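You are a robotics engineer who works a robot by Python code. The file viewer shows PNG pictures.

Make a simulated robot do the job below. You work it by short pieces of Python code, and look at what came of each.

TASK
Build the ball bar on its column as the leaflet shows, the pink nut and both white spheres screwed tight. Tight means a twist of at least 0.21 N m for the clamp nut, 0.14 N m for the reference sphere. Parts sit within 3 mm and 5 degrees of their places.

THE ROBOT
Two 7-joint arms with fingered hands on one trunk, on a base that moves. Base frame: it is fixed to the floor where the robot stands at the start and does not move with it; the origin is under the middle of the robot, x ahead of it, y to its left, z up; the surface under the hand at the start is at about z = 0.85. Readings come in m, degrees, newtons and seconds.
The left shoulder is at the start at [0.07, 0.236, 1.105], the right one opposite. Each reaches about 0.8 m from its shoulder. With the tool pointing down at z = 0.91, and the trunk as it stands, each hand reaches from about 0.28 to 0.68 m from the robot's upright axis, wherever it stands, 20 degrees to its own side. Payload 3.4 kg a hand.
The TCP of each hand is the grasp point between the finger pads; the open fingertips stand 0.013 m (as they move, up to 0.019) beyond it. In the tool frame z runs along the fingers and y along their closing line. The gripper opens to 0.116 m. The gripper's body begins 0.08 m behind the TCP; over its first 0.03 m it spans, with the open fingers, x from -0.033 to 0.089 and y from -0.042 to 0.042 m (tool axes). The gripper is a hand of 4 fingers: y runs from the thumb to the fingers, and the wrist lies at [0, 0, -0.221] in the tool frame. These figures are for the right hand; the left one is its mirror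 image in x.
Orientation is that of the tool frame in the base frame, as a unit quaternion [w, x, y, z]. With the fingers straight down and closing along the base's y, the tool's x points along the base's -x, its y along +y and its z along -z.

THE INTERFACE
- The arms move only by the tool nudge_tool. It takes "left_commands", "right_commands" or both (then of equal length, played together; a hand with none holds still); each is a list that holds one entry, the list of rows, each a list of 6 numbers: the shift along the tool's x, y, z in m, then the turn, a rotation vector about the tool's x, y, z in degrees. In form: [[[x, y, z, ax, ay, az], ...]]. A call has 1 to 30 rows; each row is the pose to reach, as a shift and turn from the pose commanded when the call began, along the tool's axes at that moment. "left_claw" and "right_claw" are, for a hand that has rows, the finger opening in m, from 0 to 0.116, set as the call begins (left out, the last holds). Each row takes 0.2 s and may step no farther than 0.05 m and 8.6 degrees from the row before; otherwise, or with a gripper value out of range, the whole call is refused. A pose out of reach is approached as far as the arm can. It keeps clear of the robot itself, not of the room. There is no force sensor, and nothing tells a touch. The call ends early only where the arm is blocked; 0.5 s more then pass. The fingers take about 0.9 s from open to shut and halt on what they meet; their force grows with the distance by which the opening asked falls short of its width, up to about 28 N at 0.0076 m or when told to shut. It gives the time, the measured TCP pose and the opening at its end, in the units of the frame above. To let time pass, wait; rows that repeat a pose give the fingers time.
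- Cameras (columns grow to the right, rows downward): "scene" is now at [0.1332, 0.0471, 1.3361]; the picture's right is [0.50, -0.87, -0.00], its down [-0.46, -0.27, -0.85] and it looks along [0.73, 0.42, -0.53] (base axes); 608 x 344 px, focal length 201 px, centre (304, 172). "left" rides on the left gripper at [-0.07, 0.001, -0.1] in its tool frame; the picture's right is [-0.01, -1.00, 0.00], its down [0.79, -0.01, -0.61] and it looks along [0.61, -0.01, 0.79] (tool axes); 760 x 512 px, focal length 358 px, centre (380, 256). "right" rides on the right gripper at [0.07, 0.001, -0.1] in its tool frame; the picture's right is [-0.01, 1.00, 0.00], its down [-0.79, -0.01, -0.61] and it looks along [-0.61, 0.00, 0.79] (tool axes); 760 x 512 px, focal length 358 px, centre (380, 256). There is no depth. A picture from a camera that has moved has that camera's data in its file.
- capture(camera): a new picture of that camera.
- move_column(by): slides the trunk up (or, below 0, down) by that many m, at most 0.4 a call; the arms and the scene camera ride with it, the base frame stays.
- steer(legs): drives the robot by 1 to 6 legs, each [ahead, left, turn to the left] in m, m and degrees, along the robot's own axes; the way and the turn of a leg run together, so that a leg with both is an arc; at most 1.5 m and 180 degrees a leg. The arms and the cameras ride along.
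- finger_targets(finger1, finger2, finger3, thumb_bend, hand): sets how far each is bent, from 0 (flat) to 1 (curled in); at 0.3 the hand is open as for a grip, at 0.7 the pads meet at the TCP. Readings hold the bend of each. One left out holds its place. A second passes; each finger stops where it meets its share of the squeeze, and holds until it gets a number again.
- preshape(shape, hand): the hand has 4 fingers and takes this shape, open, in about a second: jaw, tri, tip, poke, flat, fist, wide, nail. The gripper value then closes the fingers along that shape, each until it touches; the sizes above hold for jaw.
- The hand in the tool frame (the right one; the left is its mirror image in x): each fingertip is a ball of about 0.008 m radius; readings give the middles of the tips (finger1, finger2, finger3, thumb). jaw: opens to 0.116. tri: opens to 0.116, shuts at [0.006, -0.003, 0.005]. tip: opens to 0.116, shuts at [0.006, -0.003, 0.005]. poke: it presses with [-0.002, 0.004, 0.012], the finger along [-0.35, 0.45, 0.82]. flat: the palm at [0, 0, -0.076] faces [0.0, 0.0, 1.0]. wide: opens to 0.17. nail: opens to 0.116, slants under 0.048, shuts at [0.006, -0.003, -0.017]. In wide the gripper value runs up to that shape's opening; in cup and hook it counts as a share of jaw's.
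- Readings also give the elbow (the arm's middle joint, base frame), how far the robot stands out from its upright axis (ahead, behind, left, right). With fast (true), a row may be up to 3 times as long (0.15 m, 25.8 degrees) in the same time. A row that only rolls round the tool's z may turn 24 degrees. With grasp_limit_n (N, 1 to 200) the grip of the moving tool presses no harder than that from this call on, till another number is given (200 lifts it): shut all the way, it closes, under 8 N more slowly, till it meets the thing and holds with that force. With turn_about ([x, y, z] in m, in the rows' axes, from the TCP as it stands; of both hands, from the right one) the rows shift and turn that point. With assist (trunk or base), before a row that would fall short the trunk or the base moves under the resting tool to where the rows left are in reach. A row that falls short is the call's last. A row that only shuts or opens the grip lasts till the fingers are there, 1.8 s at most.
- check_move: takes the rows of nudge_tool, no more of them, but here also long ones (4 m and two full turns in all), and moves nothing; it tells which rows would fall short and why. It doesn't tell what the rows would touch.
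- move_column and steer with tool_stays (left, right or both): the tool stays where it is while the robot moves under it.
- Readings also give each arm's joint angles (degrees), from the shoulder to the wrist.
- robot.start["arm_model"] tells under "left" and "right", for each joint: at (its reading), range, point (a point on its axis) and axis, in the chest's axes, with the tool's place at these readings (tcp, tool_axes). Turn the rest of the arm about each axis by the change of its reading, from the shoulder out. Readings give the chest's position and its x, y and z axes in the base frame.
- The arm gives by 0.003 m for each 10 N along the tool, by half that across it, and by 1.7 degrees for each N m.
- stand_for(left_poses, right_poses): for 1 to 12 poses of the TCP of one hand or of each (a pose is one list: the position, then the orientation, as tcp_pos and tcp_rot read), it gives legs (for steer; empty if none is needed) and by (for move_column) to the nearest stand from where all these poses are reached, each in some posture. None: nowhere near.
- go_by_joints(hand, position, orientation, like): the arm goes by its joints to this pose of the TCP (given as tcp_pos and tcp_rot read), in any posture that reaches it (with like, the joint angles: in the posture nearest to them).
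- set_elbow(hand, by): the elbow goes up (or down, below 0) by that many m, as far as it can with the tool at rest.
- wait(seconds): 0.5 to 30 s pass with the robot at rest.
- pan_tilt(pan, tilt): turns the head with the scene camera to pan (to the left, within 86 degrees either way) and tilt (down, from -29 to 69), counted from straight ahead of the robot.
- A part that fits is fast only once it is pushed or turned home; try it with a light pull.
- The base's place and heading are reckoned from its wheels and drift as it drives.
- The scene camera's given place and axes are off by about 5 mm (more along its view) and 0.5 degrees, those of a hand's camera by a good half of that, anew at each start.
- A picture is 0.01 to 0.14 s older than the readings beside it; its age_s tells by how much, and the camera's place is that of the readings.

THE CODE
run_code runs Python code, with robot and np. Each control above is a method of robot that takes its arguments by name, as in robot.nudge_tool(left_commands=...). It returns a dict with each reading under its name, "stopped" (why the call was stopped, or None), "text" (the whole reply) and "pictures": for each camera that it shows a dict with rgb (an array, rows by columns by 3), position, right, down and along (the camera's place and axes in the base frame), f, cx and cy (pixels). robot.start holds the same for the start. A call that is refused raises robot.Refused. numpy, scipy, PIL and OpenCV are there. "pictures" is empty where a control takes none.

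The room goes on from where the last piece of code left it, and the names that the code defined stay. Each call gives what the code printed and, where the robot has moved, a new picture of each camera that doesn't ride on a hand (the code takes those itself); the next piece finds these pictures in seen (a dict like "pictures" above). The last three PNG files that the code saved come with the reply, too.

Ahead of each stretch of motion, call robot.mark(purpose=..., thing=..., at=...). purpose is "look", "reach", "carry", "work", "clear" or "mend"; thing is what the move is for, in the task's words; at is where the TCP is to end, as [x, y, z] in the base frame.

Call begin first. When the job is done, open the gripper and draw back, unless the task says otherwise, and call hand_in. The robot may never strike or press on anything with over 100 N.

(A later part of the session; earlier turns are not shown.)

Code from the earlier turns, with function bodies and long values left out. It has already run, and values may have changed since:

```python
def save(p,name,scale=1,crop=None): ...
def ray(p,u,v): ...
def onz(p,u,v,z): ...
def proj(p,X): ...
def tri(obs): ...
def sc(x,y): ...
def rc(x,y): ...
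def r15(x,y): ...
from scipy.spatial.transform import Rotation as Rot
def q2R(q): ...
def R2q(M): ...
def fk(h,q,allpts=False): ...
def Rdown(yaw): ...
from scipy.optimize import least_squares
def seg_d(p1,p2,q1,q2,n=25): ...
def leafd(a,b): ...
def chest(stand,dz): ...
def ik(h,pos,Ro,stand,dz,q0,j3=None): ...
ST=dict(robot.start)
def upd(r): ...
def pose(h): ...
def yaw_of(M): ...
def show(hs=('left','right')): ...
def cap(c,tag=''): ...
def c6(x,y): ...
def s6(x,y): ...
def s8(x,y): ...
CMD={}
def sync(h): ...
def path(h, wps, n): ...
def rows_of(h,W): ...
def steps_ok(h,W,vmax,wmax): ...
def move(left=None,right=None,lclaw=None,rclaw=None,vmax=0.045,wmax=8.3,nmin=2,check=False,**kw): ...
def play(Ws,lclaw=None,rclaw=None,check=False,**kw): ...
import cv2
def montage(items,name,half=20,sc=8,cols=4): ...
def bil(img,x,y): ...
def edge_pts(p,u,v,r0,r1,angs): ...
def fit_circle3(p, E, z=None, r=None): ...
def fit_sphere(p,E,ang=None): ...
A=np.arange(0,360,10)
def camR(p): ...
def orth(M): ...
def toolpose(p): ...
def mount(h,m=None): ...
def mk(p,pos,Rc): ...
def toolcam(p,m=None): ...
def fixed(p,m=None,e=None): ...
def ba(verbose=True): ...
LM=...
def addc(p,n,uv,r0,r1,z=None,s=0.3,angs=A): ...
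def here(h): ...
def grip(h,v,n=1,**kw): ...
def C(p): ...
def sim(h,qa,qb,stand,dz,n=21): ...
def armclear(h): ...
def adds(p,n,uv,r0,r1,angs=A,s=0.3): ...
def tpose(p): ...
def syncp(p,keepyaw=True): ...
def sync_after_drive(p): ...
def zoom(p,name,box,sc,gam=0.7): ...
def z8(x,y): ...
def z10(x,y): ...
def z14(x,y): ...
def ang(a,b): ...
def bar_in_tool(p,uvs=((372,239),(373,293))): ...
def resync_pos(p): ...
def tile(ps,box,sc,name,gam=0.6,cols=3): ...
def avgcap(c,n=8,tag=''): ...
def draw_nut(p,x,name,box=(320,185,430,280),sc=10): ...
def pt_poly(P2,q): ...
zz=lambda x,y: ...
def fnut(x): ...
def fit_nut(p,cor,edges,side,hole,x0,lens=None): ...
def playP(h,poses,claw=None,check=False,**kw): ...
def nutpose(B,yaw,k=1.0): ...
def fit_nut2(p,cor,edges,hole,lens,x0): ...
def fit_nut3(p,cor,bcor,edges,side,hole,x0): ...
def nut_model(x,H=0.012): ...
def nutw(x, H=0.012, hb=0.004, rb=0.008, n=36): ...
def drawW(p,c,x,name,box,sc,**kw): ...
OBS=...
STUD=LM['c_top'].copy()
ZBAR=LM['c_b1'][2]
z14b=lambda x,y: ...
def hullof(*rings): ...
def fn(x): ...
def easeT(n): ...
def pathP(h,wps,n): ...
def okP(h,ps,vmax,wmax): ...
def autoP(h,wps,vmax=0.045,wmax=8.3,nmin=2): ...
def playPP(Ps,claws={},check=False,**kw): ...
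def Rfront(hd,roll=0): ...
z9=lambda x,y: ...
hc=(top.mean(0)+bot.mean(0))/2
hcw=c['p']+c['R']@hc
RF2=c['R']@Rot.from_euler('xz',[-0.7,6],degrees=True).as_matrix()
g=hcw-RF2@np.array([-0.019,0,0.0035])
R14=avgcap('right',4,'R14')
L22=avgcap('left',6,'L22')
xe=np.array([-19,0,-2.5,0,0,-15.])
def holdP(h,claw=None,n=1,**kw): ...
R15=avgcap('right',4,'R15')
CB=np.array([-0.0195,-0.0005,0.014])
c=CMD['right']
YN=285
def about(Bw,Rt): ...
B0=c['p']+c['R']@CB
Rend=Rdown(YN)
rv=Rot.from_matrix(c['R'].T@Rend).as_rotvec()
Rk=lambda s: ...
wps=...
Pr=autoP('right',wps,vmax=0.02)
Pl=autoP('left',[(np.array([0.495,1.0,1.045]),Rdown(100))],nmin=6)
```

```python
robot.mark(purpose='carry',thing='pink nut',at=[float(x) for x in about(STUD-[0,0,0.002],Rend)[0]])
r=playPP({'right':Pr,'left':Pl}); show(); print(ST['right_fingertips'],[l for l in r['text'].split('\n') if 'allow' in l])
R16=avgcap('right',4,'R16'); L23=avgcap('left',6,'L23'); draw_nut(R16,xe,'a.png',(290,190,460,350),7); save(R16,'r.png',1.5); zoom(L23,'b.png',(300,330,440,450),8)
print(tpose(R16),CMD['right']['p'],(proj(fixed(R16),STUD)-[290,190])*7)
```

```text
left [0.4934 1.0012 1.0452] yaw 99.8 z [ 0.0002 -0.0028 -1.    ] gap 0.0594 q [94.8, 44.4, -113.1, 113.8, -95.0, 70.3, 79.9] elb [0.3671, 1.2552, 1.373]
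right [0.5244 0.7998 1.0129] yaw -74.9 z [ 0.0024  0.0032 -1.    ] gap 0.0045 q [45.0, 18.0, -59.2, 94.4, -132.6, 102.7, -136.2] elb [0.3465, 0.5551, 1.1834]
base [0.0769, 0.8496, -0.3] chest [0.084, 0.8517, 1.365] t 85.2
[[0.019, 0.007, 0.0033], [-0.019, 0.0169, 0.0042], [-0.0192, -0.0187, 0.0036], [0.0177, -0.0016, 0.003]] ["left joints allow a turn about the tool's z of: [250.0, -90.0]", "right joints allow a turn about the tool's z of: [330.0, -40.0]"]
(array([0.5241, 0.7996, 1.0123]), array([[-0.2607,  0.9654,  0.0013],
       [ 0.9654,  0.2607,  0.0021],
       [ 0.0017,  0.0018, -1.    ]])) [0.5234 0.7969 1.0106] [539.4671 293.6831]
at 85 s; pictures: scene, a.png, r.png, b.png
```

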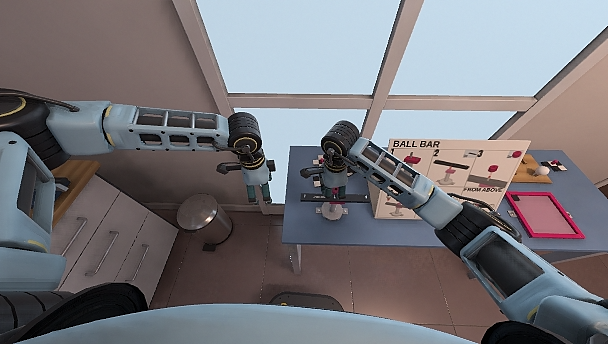

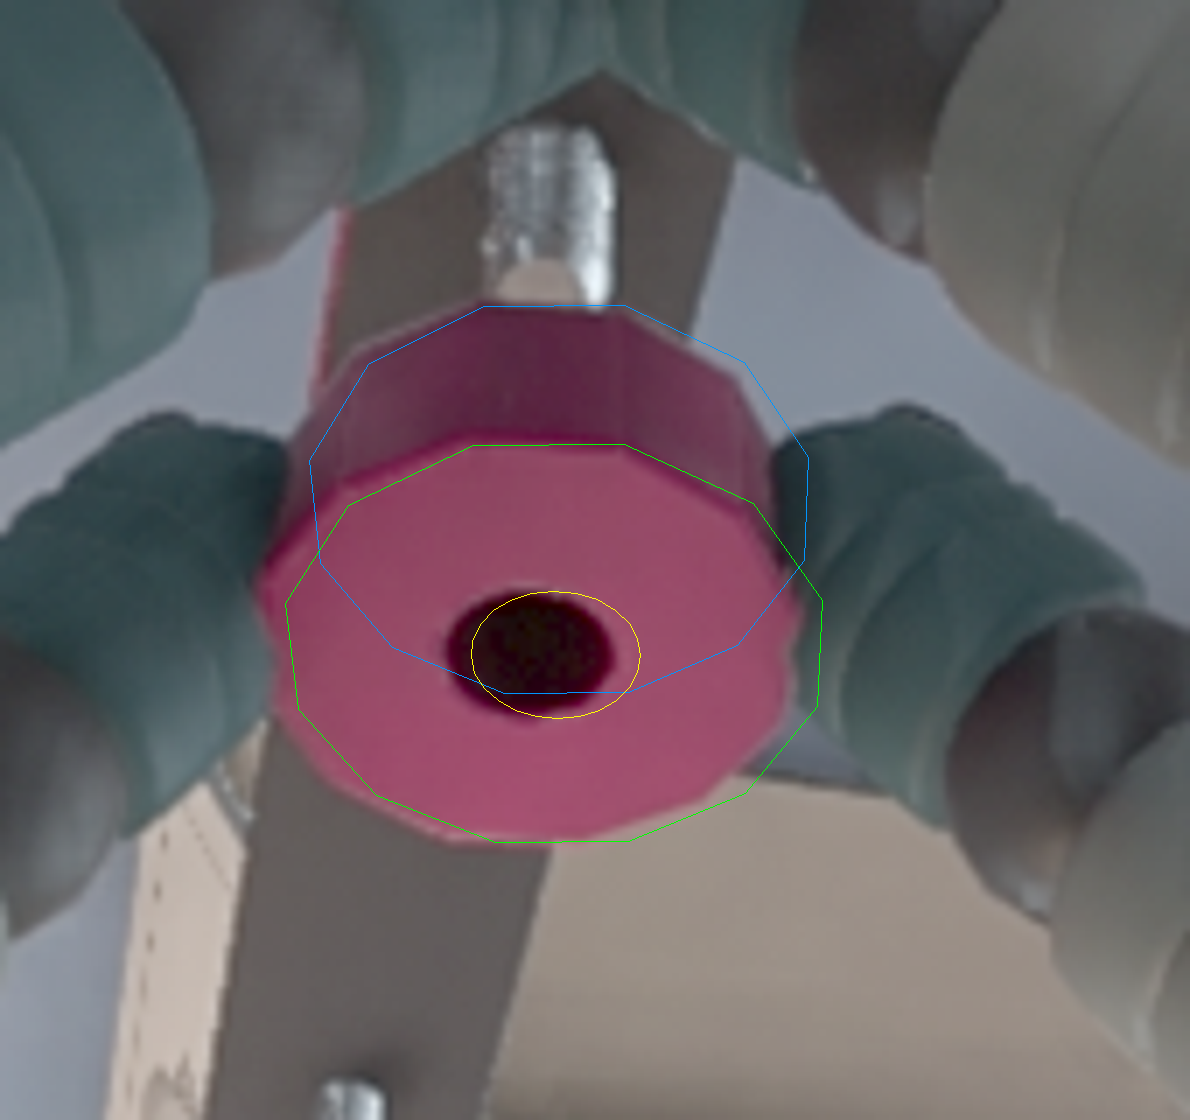

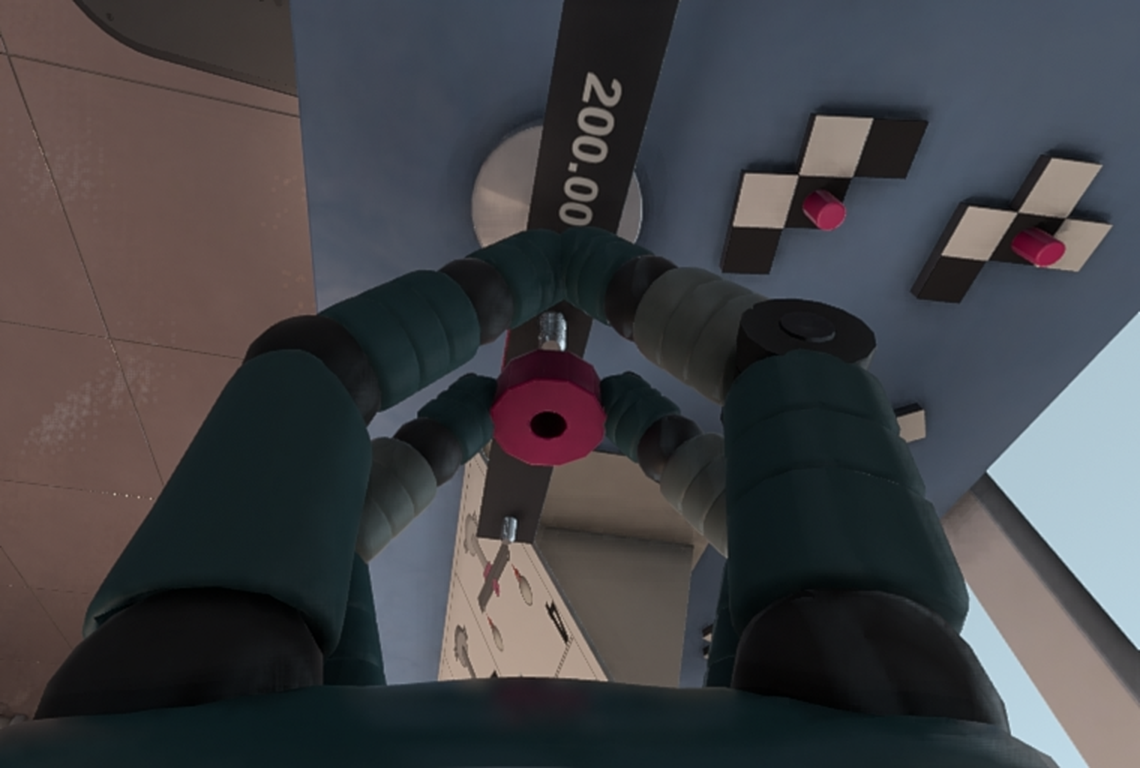

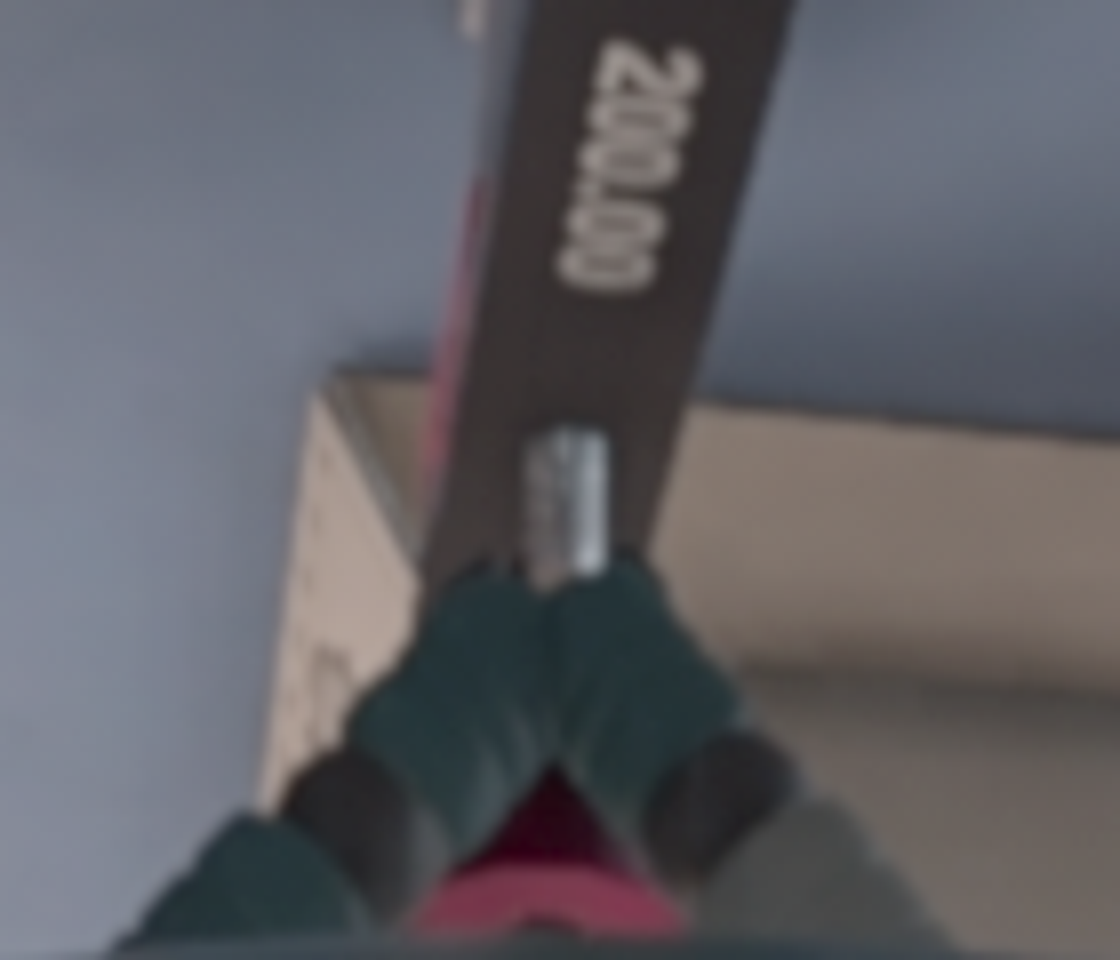

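```python
from scipy.ndimage import gaussian_filter1d
def snap(p,a,b,fr=(0.25,0.5,0.75),w=3.0):
    out=[]; d=b-a; n=np.array([-d[1],d[0]])/np.linalg.norm(d); s=np.arange(-w-1.5,w+1.5,0.1)
    for f_ in fr:
        m=a+d*f_; c=bil(p.get('rgbf',p['rgb']),m[0]+s*n[0],m[1]+s*n[1])
        g=np.linalg.norm(gaussian_filter1d(c,5,axis=0,order=1,mode='nearest'),axis=1); g[np.abs(s)>w]=0
        k=np.argmax(g); out.append((m+s[k]*n,g[k]))
    return out
def autonut(p,x0,tops,bots,xprior=None,it=3):
    t=toolcam(p); x=np.array(x0,float)
    for k in range(it):
        top,bot,Rn=nut_model(x); T=np.array([proj(t,X) for X in top]);B=np.array([proj(t,X) for X in bot])
        w=4 if k==0 else 2
        ET=[(i,q) for i in tops for q,g in snap(p,T[i],T[(i+1)%12],w=w)]; EB=[(i,q) for i in bots for q,g in snap(p,B[i],B[(i+1)%12],w=w)]
        hc=proj(t,x[:3]/1000); E=edge_pts(p,*hc,6,16,A); hole=fit_circle3(t,E,x[2]/1000)[0]
        def f(x):
            top,bot,Rn=nut_model(x); T=np.array([proj(t,X) for X in top]);B=np.array([proj(t,X) for X in bot])
            def dist(Q,i,q): d=Q[(i+1)%12]-Q[i]; return (d[0]*(q-Q[i])[1]-d[1]*(q-Q[i])[0])/np.linalg.norm(d)
            res=[dist(T,i,q)/0.5 for i,q in ET]+[dist(B,i,q)/0.5 for i,q in EB]+list((proj(t,x[:3]/1000)-hole)/0.4)
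            if xprior is not None: res.append((x[0]-xprior[0])/xprior[1])
            return np.array(res)
        s=least_squares(f,x,loss='soft_l1',jac=lambda x:np.array([(f(x+0.02*e)-f(x-0.02*e))/0.04 for e in np.eye(6)]).T); x=s.x
    print(np.round(x,2),round(2*s.cost,1),np.round(np.sqrt(np.diag(np.linalg.inv(s.jac.T@s.jac))),1)); return x
# edges: index i spans corners i..i+1; corner 0 at angle x[5]
xn=autonut(R16,[-19,-1.2,-2.5,0,0,-11],tops=[0,1,4,5,6,7,8,11],bots=[0,1,11])
xn2=autonut(R16,xn,tops=[0,1,4,5,6,7,8,11],bots=[0,1,11],xprior=(-19,0.4))
draw_nut(R16,xn2,'a.png',(290,190,460,350),7)
R16['sig']=[1,1,1,.08,.08,.08]
montage([(R16,*proj(fixed(R16),LM[n])) for n in('c_top','c_b1','c_b2','c_e1')],'b.png',16,12,4)
```

```text
[-18.65  -1.44  -3.02   0.7    0.4   -9.83] 20.8 [0.4 0.1 0.4 0.7 0.5 1.9]
[-18.78  -1.45  -2.85   0.74   0.26  -9.81] 20.5 [0.3 0.1 0.3 0.7 0.4 1.9]
at 85 s; pictures: a.png, b.png
```

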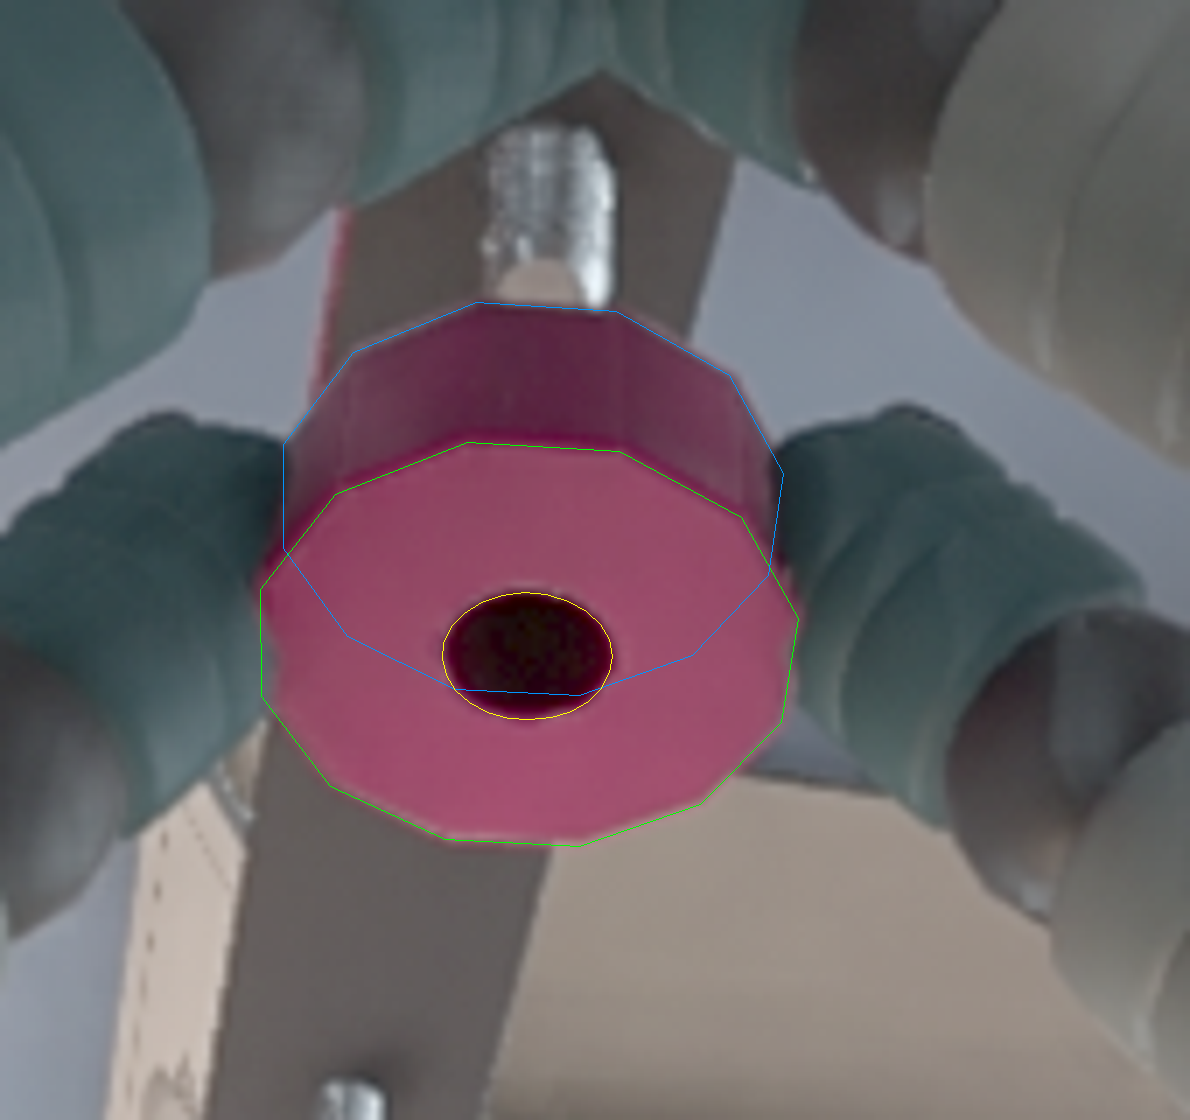

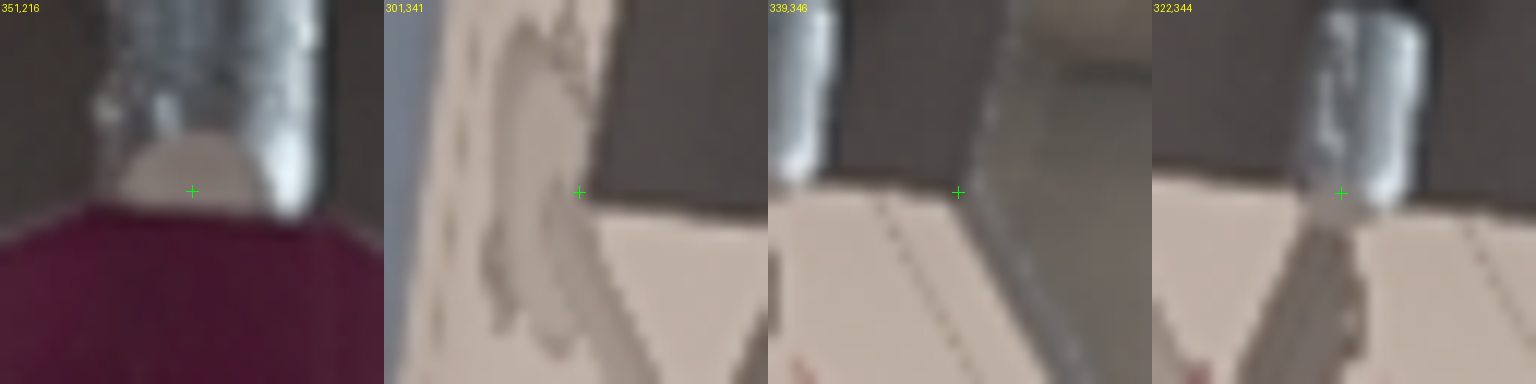

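```python
top,bot,Rn=nut_model(xn2); CB=top.mean(0)+Rn[:,2]*0.017; print(CB)
OBS+=[(R16,'c_top',367.3,232.3,0.4),(R16,'c_b1',301+205/12,341+200/12,0.7),(R16,'c_b2',339+198/12,346+205/12,0.8),(R16,'c_e1',322+187/12,344+205/12,0.8)]
ba('c_t'); STUD=LM['c_top'].copy(); tp,Rt=tpose(R16); print(R16['e'])
d=STUD+[0,0,0.0015]-(tp+Rt@CB); print(d*1000)
c=CMD['right']
r=playPP({'right':autoP('right',[(c['p']+d*[1,1,0.5],c['R']),(c['p']+d,c['R'])],vmax=0.006)}); show(['right'])
R17=avgcap('right',4,'R17'); R17['sig']=[.7,.7,.7,.08,.08,.08]
xn3=autonut(R17,xn2,tops=[0,1,4,5,6,7,8,11],bots=[0,1,11],xprior=(-19,0.4)); draw_nut(R17,xn3,'a.png',(290,190,460,350),7)
tp,Rt=tpose(R17); print('collar-stud',(tp+Rt@CB-STUD)*1000, 'stud base px',(proj(fixed(R17),[STUD[0],STUD[1],ZBAR])-[290,190])*7)
montage([(R17,*proj(fixed(R17),LM[n])) for n in('c_b1','c_b2','c_e1')]+[(R17,*proj(fixed(R17),[STUD[0],STUD[1],ZBAR]))],'b.png',16,12,4)
```

```text
[-0.0187 -0.0017  0.0142]
cost 113.7 dof 138
right [-3.82  3.83  1.27  0.2   0.01 -0.03] +- [0.29 0.3  0.35 0.08 0.11 0.11]
left [ 4.99 -1.15  2.1  -0.49 -0.19 -0.82] +- [0.33 0.25 0.43 0.08 0.08 0.11]
c_top [0.5279 0.778  0.9766] [0.23 0.3  0.52]
 big ('R2', 't_peg') [0.776  2.2482]
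 big ('tip', array([0.019 , 0.0204, 0.0047])) [2.839  0.8298]
[-0.1122 -0.1052 -0.437   0.0147  0.0062 -0.0184]
[  0.6879  -3.0296 -19.6314]
right [0.5248 0.796  0.9915] yaw -74.9 z [ 0.0012  0.0016 -1.    ] gap 0.0045 q [46.3, 20.0, -63.7, 92.7, -130.6, 97.7, -135.6] elb [0.3475, 0.5459, 1.1909]
base [0.0769, 0.8496, -0.3] chest [0.084, 0.8517, 1.3649] t 86.6
[-18.56  -1.39  -3.15  -0.13   0.1  -10.68] 27.1 [0.4 0.1 0.4 0.6 0.5 2. ]
collar-stud [-0.4654 -0.8541  1.0034] stud base px [550.6115 294.4864]
at 87 s; pictures: scene, a.png, b.png
```

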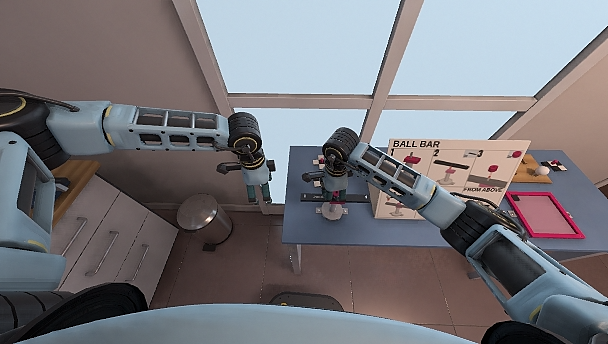

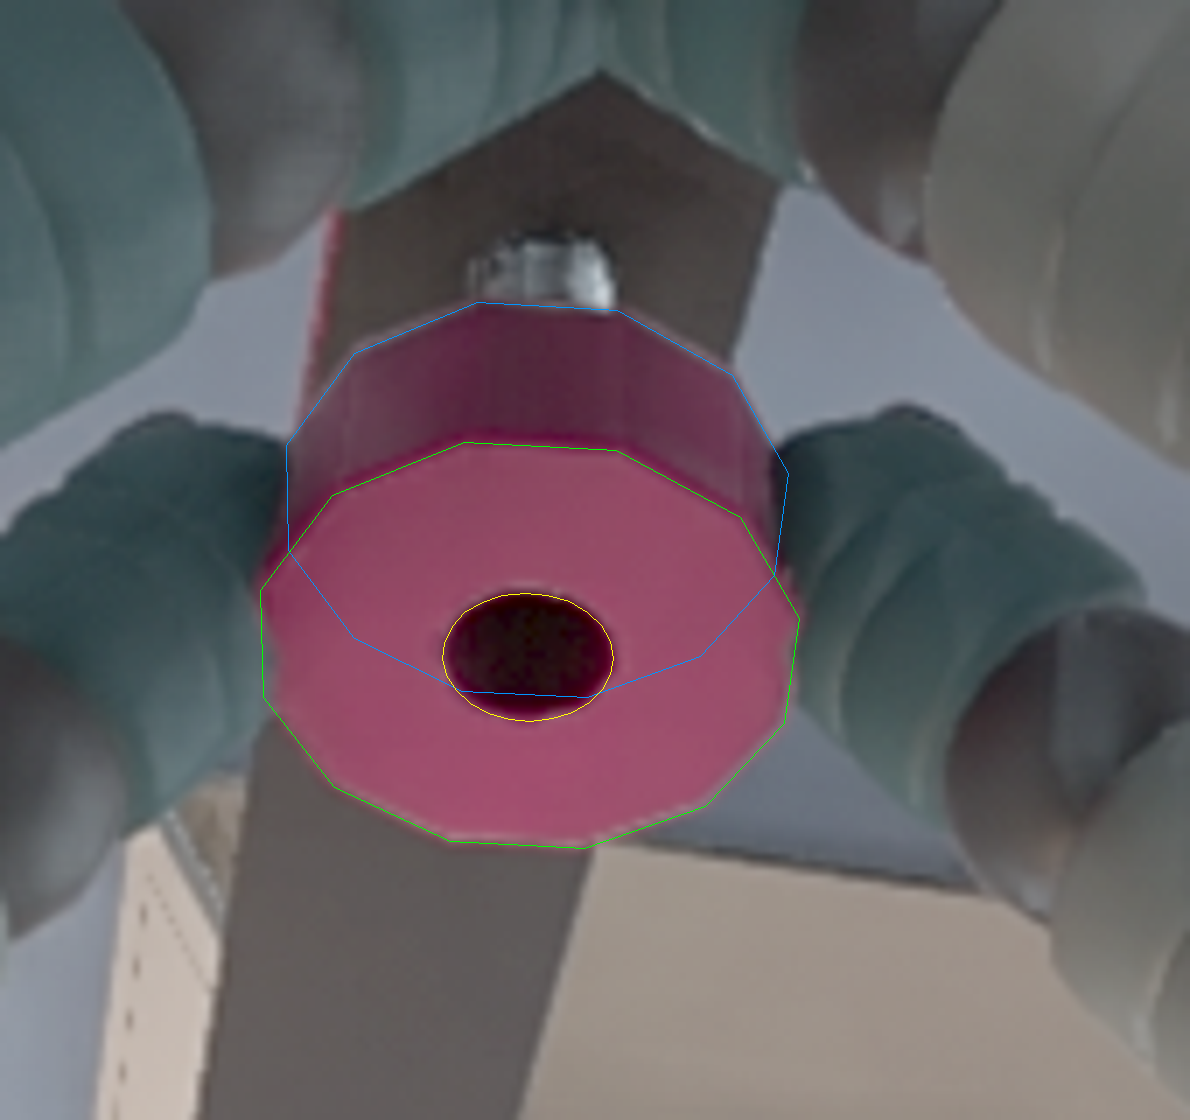

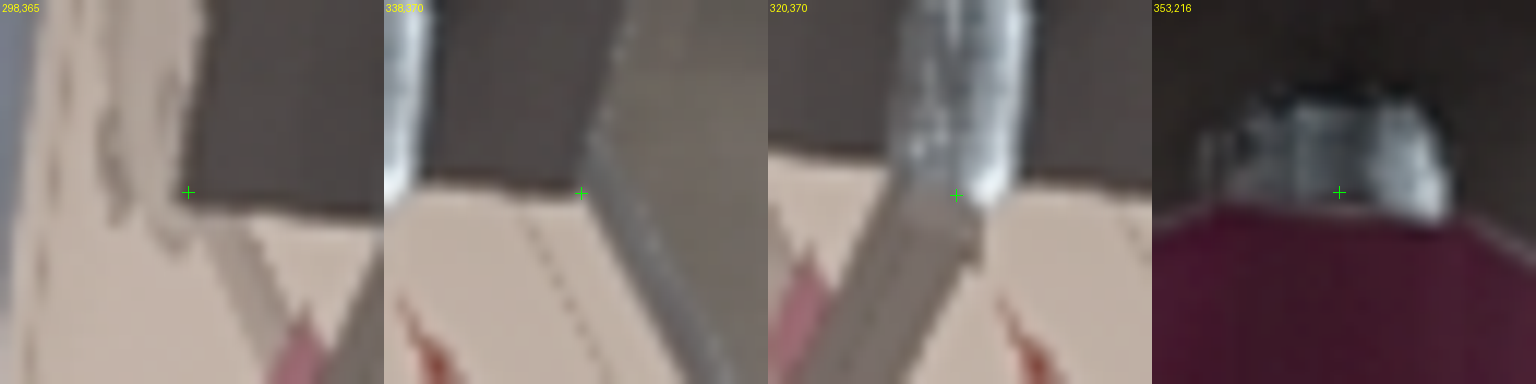

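```python
c=CMD['right']; p0=c['p'].copy(); R0=c['R'].copy()
r=playPP({'right':[(p0+[0.00025,0.0004,z],R0) for z in (-0.0008,-0.002,-0.0035)]}); show(['right']); print(ST['right_fingertips'])
R18=avgcap('right',4,'R18')
xn4=autonut(R18,xn3,tops=[0,1,4,5,6,7,8,11],bots=[0,1,11],xprior=(-19,0.4)); draw_nut(R18,xn3,'a.png',(290,190,460,350),7)
tp,Rt=tpose(R18); print('collar-stud',(tp+Rt@CB-STUD)*1000,'tcp-cmd',(tp-CMD['right']['p'])*1000,'before',(tpose(R17)[0]-p0)*1000)
```

```text
right [0.5255 0.7966 0.989 ] yaw -74.9 z [ 0.0012  0.0016 -1.    ] gap 0.0045 q [46.3, 19.9, -63.9, 92.2, -130.8, 97.3, -135.7] elb [0.3459, 0.5455, 1.1896]
base [0.0769, 0.8496, -0.3] chest [0.0839, 0.8516, 1.3649] t 87.4
[[0.019, 0.007, 0.0033], [-0.019, 0.0169, 0.0042], [-0.0192, -0.0187, 0.0036], [0.0177, -0.0016, 0.003]]
[-17.32  -1.32  -4.49  -0.19   0.63  -8.91] 25.4 [0.4 0.1 0.4 0.6 0.5 1.8]
collar-stud [-0.2618 -0.4561 -2.085 ] tcp-cmd [0.1031 1.642  1.2231] before [0.1524 1.6548 0.7981]
at 87 s; pictures: scene, a.png
```

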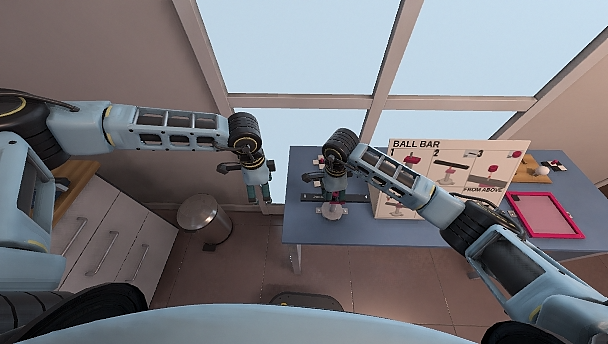

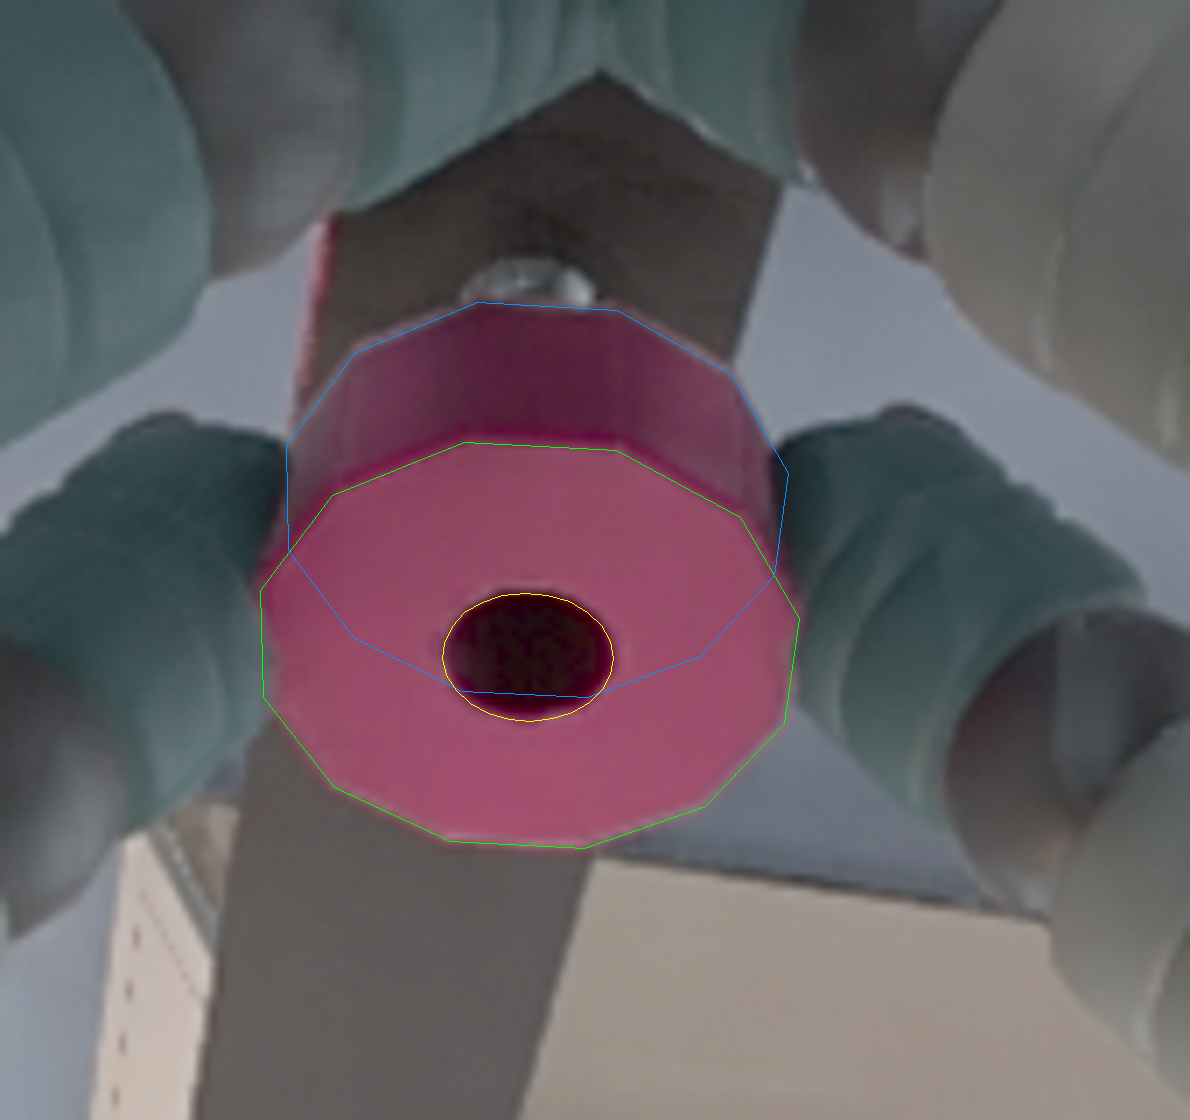

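```python
c=CMD['right']; p0=c['p'].copy(); R0=c['R'].copy()
r=playPP({'right':[(p0+[0.0001,0.0002,z],R0) for z in (-0.001,-0.002,-0.003)]}); show(['right']); print(ST['right_fingertips'])
R19=avgcap('right',4,'R19'); draw_nut(R19,xn3,'a.png',(290,190,460,350),7)
tp,Rt=tpose(R19); print('collar-stud',(tp+Rt@CB-STUD)*1000,'tcp-cmd',(tp-CMD['right']['p'])*1000)
def shift(pa,pb,box):
    ga=cv2.cvtColor(pa['rgb'],cv2.COLOR_RGB2GRAY).astype(np.float32); gb=cv2.cvtColor(pb['rgb'],cv2.COLOR_RGB2GRAY).astype(np.float32)
    x0,y0,x1,y1=box; m=12; res=cv2.matchTemplate(gb[y0-m:y1+m,x0-m:x1+m],ga[y0:y1,x0:x1],cv2.TM_CCOEFF_NORMED)
    _,mx,_,(i,j)=cv2.minMaxLoc(res)
    sub=lambda a,b,c:0.5*(a-c)/(a-2*b+c)
    if 0<i<2*m and 0<j<2*m: return np.array([i-m+sub(*res[j,i-1:i+2]),j-m+sub(*res[j-1:j+2,i])]),round(mx,3)
    return np.array([i-m,j-m]),mx
for a_,b_ in ((R17,R18),(R18,R19)): print('text',shift(a_,b_,(375,90,425,140)),'nut',shift(a_,b_,(348,265,385,300)))
```

```text
right [0.5246 0.7961 0.9843] yaw -74.9 z [ 0.0024  0.0032 -1.    ] gap 0.0045 q [46.1, 19.8, -64.1, 91.9, -130.9, 96.9, -135.8] elb [0.3464, 0.5481, 1.1906]
base [0.0769, 0.8496, -0.3] chest [0.0839, 0.8515, 1.3649] t 88.3
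[[0.019, 0.007, 0.0033], [-0.019, 0.0169, 0.0042], [-0.0192, -0.0187, 0.0036], [0.0177, -0.0016, 0.003]]
collar-stud [-0.4647 -1.0877 -5.6099] tcp-cmd [-0.1947  0.8178  0.6898]
text (array([-1.2944,  3.887 ], dtype=float32), 0.984) nut (array([ 0.0509, -0.0917], dtype=float32), 0.997)
text (array([-0.0726,  1.2532], dtype=float32), 0.98) nut (array([-0.1624, -0.0993], dtype=float32), 0.996)
at 88 s; pictures: scene, a.png
```

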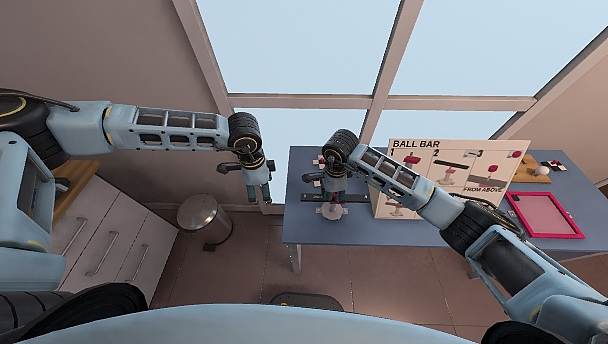

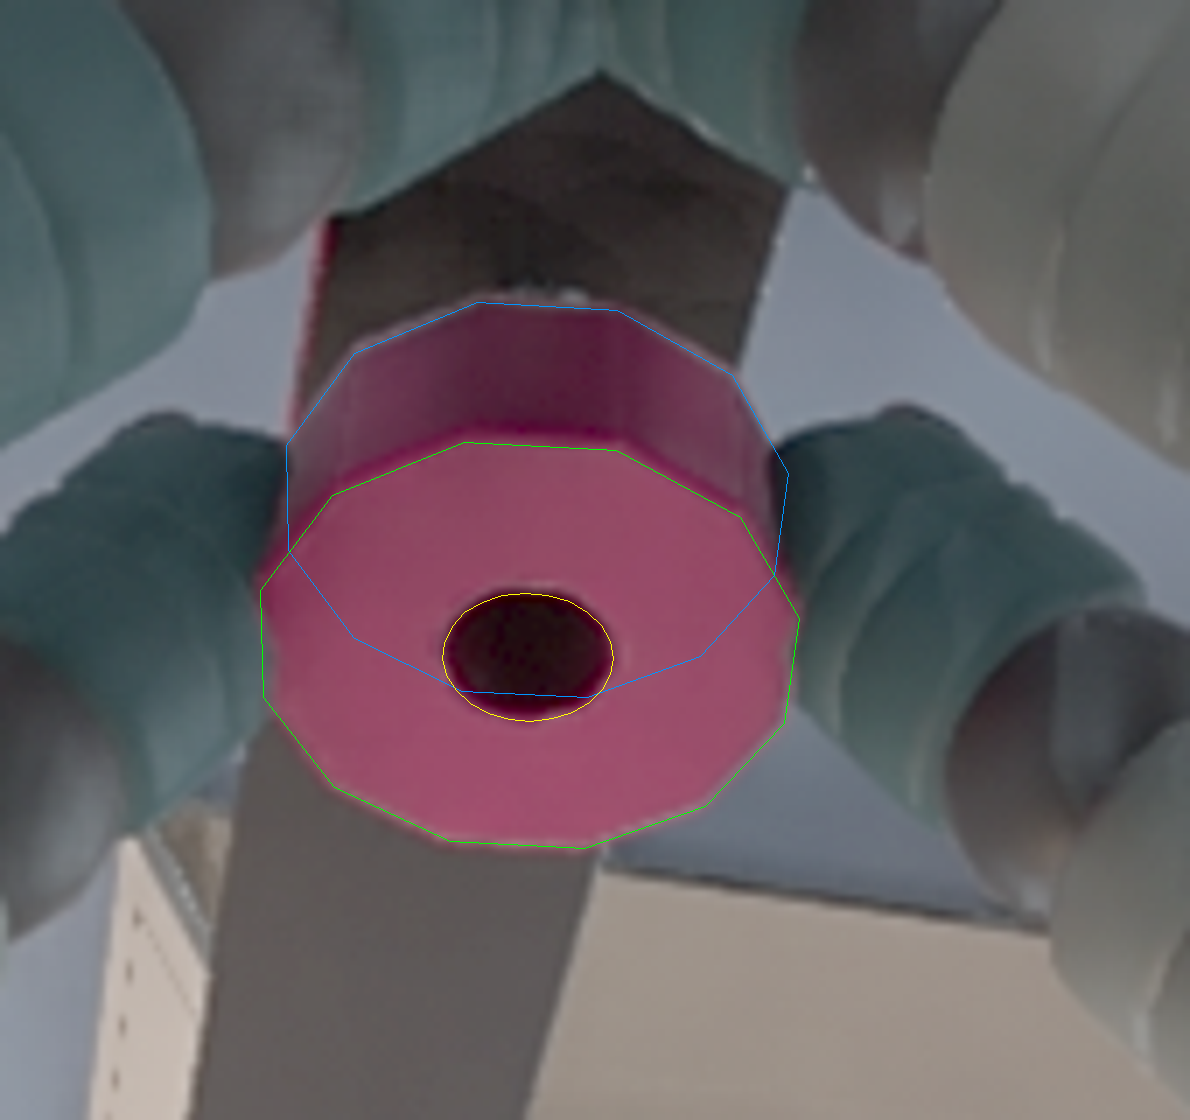

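```python
def probe(h,dz,step=0.0015,dxy=(0,0)):
    c=CMD[h]; p0=c['p'].copy(); R0=c['R'].copy(); n=max(2,int(np.ceil(abs(dz)/step)))
    return playPP({h:[(p0+np.array([dxy[0],dxy[1],dz])*k/n,R0) for k in range(1,n+1)]})
r=probe('right',-0.005); print(ST['right_fingertips'])
R20=avgcap('right',4,'R20'); draw_nut(R20,xn3,'a.png',(290,190,460,350),7)
tp,Rt=tpose(R20); print('collar-stud',(tp+Rt@CB-STUD)*1000,'tcp-cmd',(tp-CMD['right']['p'])*1000)
print('text',shift(R19,R20,(375,90,425,140)),'nut',shift(R19,R20,(348,265,385,300)))
```

```text
[[0.019, 0.007, 0.0033], [-0.019, 0.0169, 0.0042], [-0.0192, -0.0187, 0.0036], [0.0177, -0.0016, 0.003]]
collar-stud [ -0.8081  -1.1565 -10.0178] tcp-cmd [-0.478   0.7986  1.2308]
text (array([1.6489, 4.1862], dtype=float32), 0.952) nut (array([-0.3387,  0.9403], dtype=float32), 0.991)
at 90 s; pictures: scene, a.png
```

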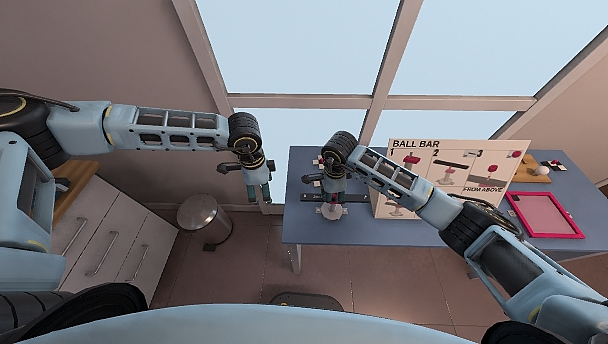

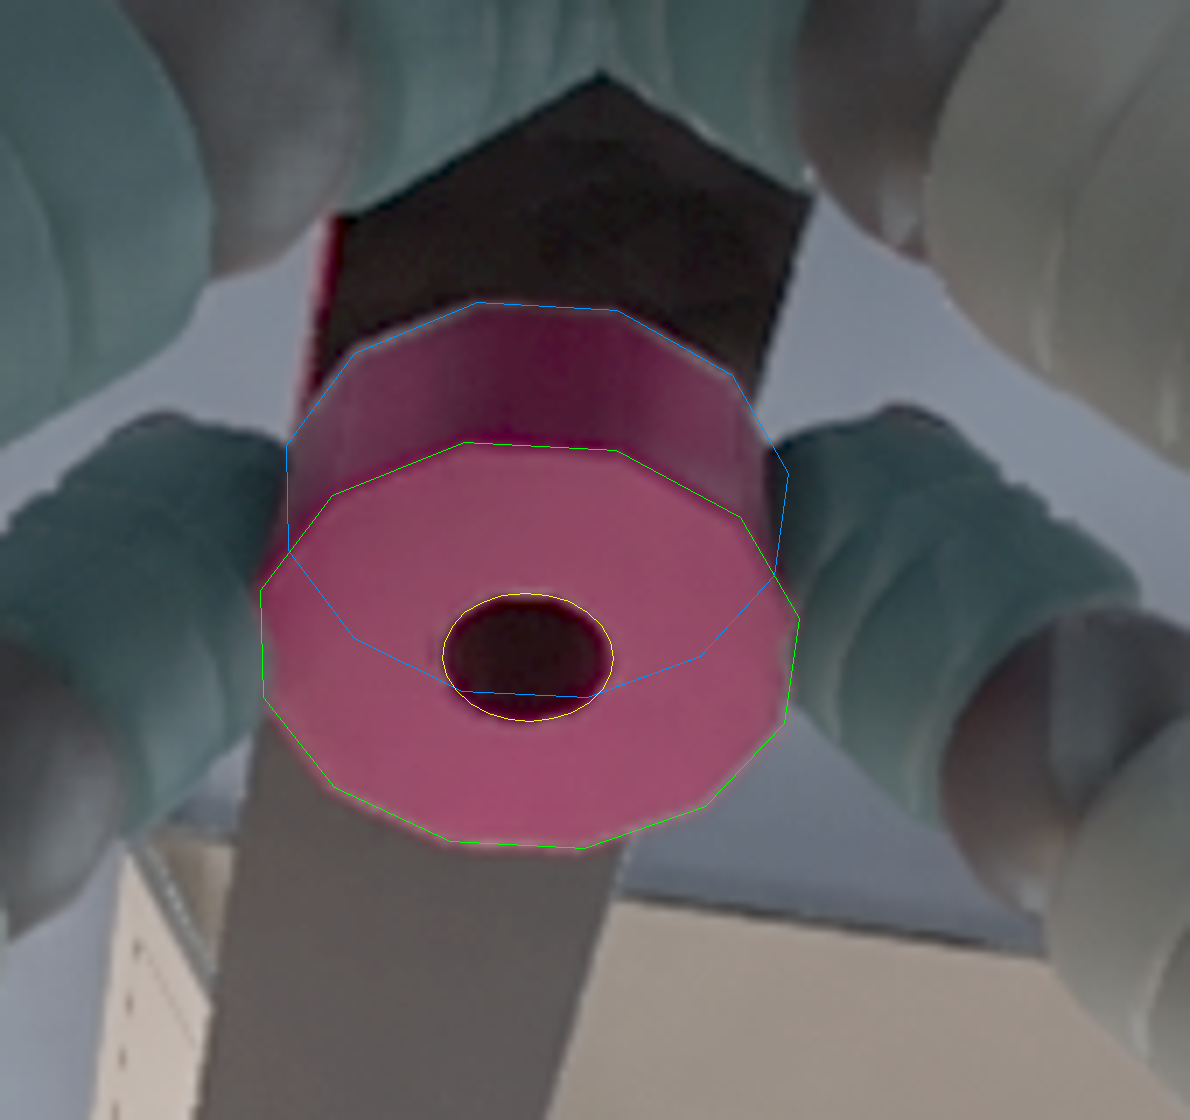

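```python
r=probe('right',-0.0025,dxy=(0.0005,0.0005)); print(ST['right_fingertips'])
R21=avgcap('right',4,'R21'); draw_nut(R21,xn3,'a.png',(290,190,460,350),7)
tp,Rt=tpose(R21); print('collar-stud',(tp+Rt@CB-STUD)*1000,'tcp-cmd',(tp-CMD['right']['p'])*1000)
print('text',shift(R20,R21,(375,90,425,140)),'nut',shift(R20,R21,(348,265,385,300)))
```

```text
[[0.019, 0.007, 0.0033], [-0.019, 0.0169, 0.0042], [-0.0192, -0.0187, 0.0036], [0.0177, -0.0016, 0.003]]
collar-stud [ -0.2495  -1.3715 -10.1218] tcp-cmd [-0.4215  0.109   3.593 ]
text (array([-0.5906,  0.1818], dtype=float32), 0.987) nut (array([-0.4257,  0.8756], dtype=float32), 0.991)
at 90 s; pictures: scene, a.png
```

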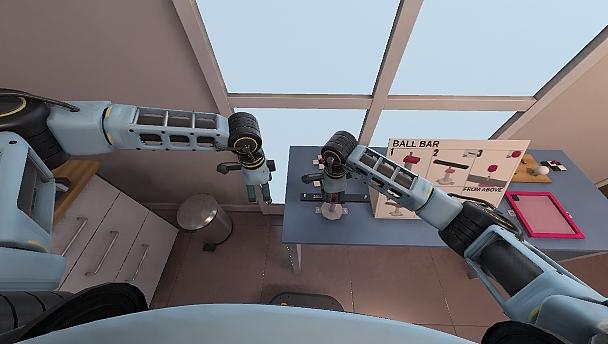

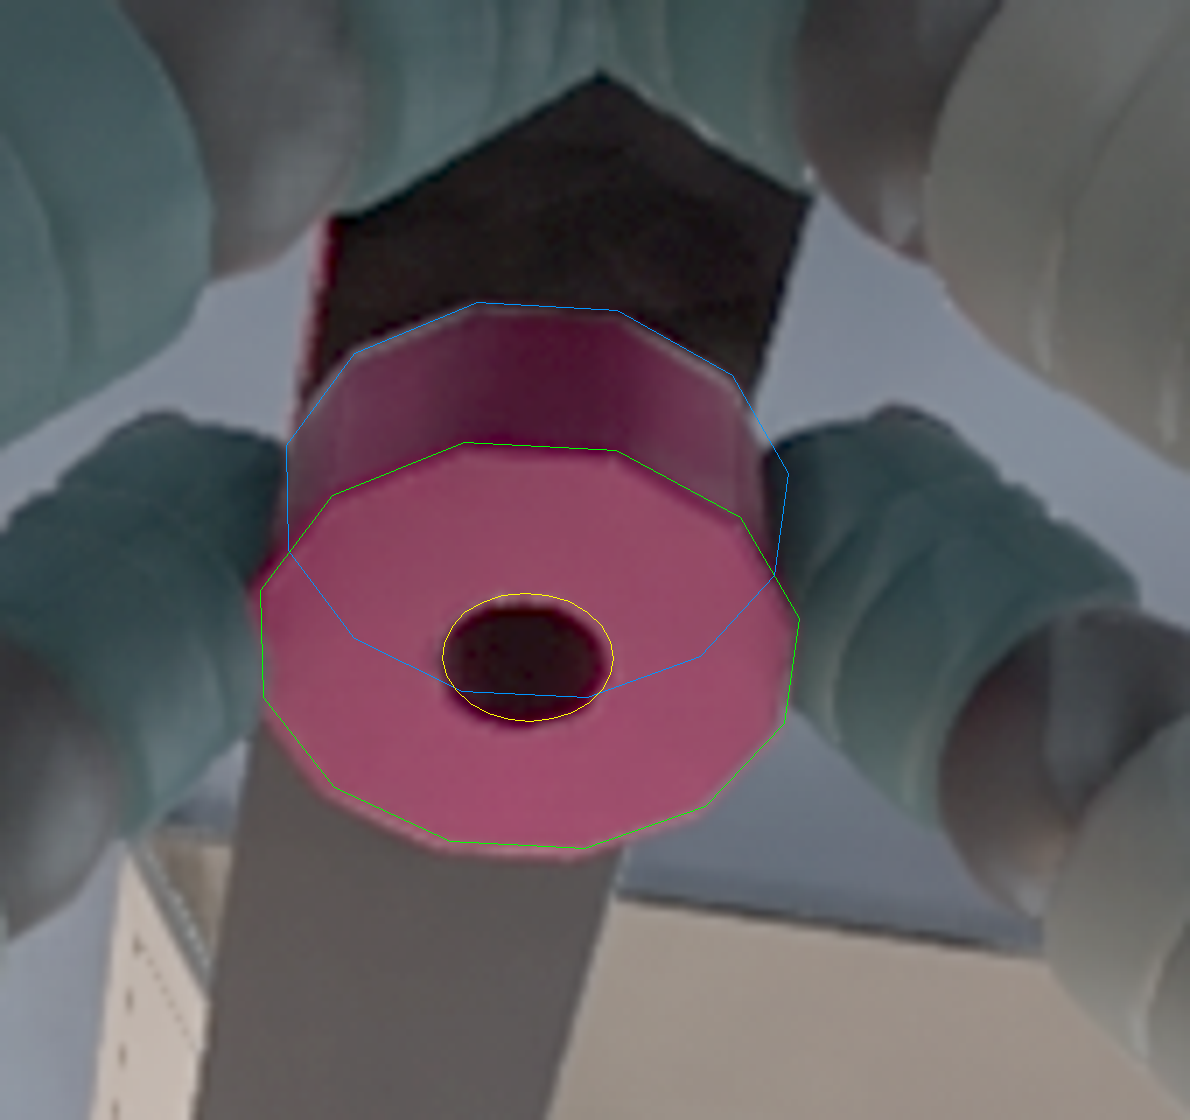

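```python
def turn(h,deg,dz0=0.0,dz1=0.0,piv=(0,0,0),step=12,claw=None,check=False,lead=0,**kw):
    # roll about the tool's z through piv; deg>0 is clockwise from above; dz along the tool (down +)
    n=2
    while True:
        t=np.r_[0,easeT(n)]
        if np.abs(np.diff(t)*deg).max()<=step: break
        n+=1
    t=t[1:]; rows=[[0.,0.,float(dz0),0.,0.,0.]]*lead+[[0.,0.,float(dz0+(dz1-dz0)*s),0.,0.,float(deg*s)] for s in t]
    args={h+'_commands':[rows]}
    if any(piv): args['turn_about']=[float(x) for x in piv]
    if check:
        print(len(rows),robot.check_move(**args)['text'].split('\n')[0]); return
    if claw is not None: args[h+'_claw']=claw
    r=upd(robot.nudge_tool(**args,**kw))
    c=CMD[h]; Rz=Rot.from_euler('z',deg,degrees=True).as_matrix(); pv=np.array(piv,float)
    CMD[h]=dict(p=c['p']+c['R']@(pv+[0,0,dz1])-c['R']@Rz@pv,R=c['R']@Rz,yaw=c['yaw']-deg)
    return r
PIV=(-0.0185,-0.0014,0.0)
turn('right',312,-0.001,0.0,PIV,step=14,check=True)
robot.mark(purpose='work',thing='pink nut',at=[float(STUD[0]),float(STUD[1]),0.978])
try:
    r=turn('right',312,-0.001,0.0,PIV,step=14)
    show(['right']); print(ST['right_fingertips'],[l for l in r['text'].split('\n') if 'allow' in l])
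    R22=avgcap('right',4,'R22'); draw_nut(R22,xn3,'a.png',(290,190,460,350),7); save(R22,'r.png',1.5)
    tp,Rt=tpose(R22); print('collar-stud',(tp+Rt@CB-STUD)*1000,'tcp-cmd',(tp-CMD['right']['p'])*1000,yaw_of(Rt),CMD['right']['yaw'])
except robot.Refused as ex: print('refused',ex)
```

```text
25 every row is in reach
refused row 3 steps farther than a row can; nothing moved
at 90 s; pictures: scene
```

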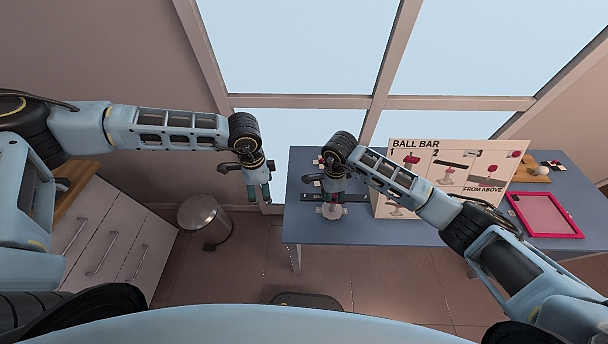

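```python
def rep(tag,h='right'):
    p=avgcap(h,4,tag); tp,Rt=tpose(p)
    print(tag,'collar-stud',np.round((tp+Rt@CB-STUD)*1000,1),'tcp-cmd',np.round((tp-CMD[h]['p'])*1000,1),'yaw lag %.2f'%((yaw_of(Rt)-CMD[h]['yaw']+180)%360-180),'j7',ST[h+'_joint angles'][6],ST[h+'_fingertips']); return p
r=turn('right',180,-0.001,-0.0004,PIV,step=8.5)
R22=rep('R22'); draw_nut(R22,xn3,'a.png',(290,190,460,350),7); save(R22,'r.png',1.5)
L24=avgcap('left',6,'L24'); zoom(L24,'b.png',(300,330,440,450),8)
```

```text
R22 collar-stud [ -0.4  -0.7 -11. ] tcp-cmd [-0.9  0.2  2.3] yaw lag 0.30 j7 36.7 [[0.019, 0.007, 0.0033], [-0.019, 0.0169, 0.0042], [-0.0192, -0.0177, 0.0041], [0.0177, -0.0016, 0.003]]
at 96 s; pictures: scene, a.png, r.png, b.png
```

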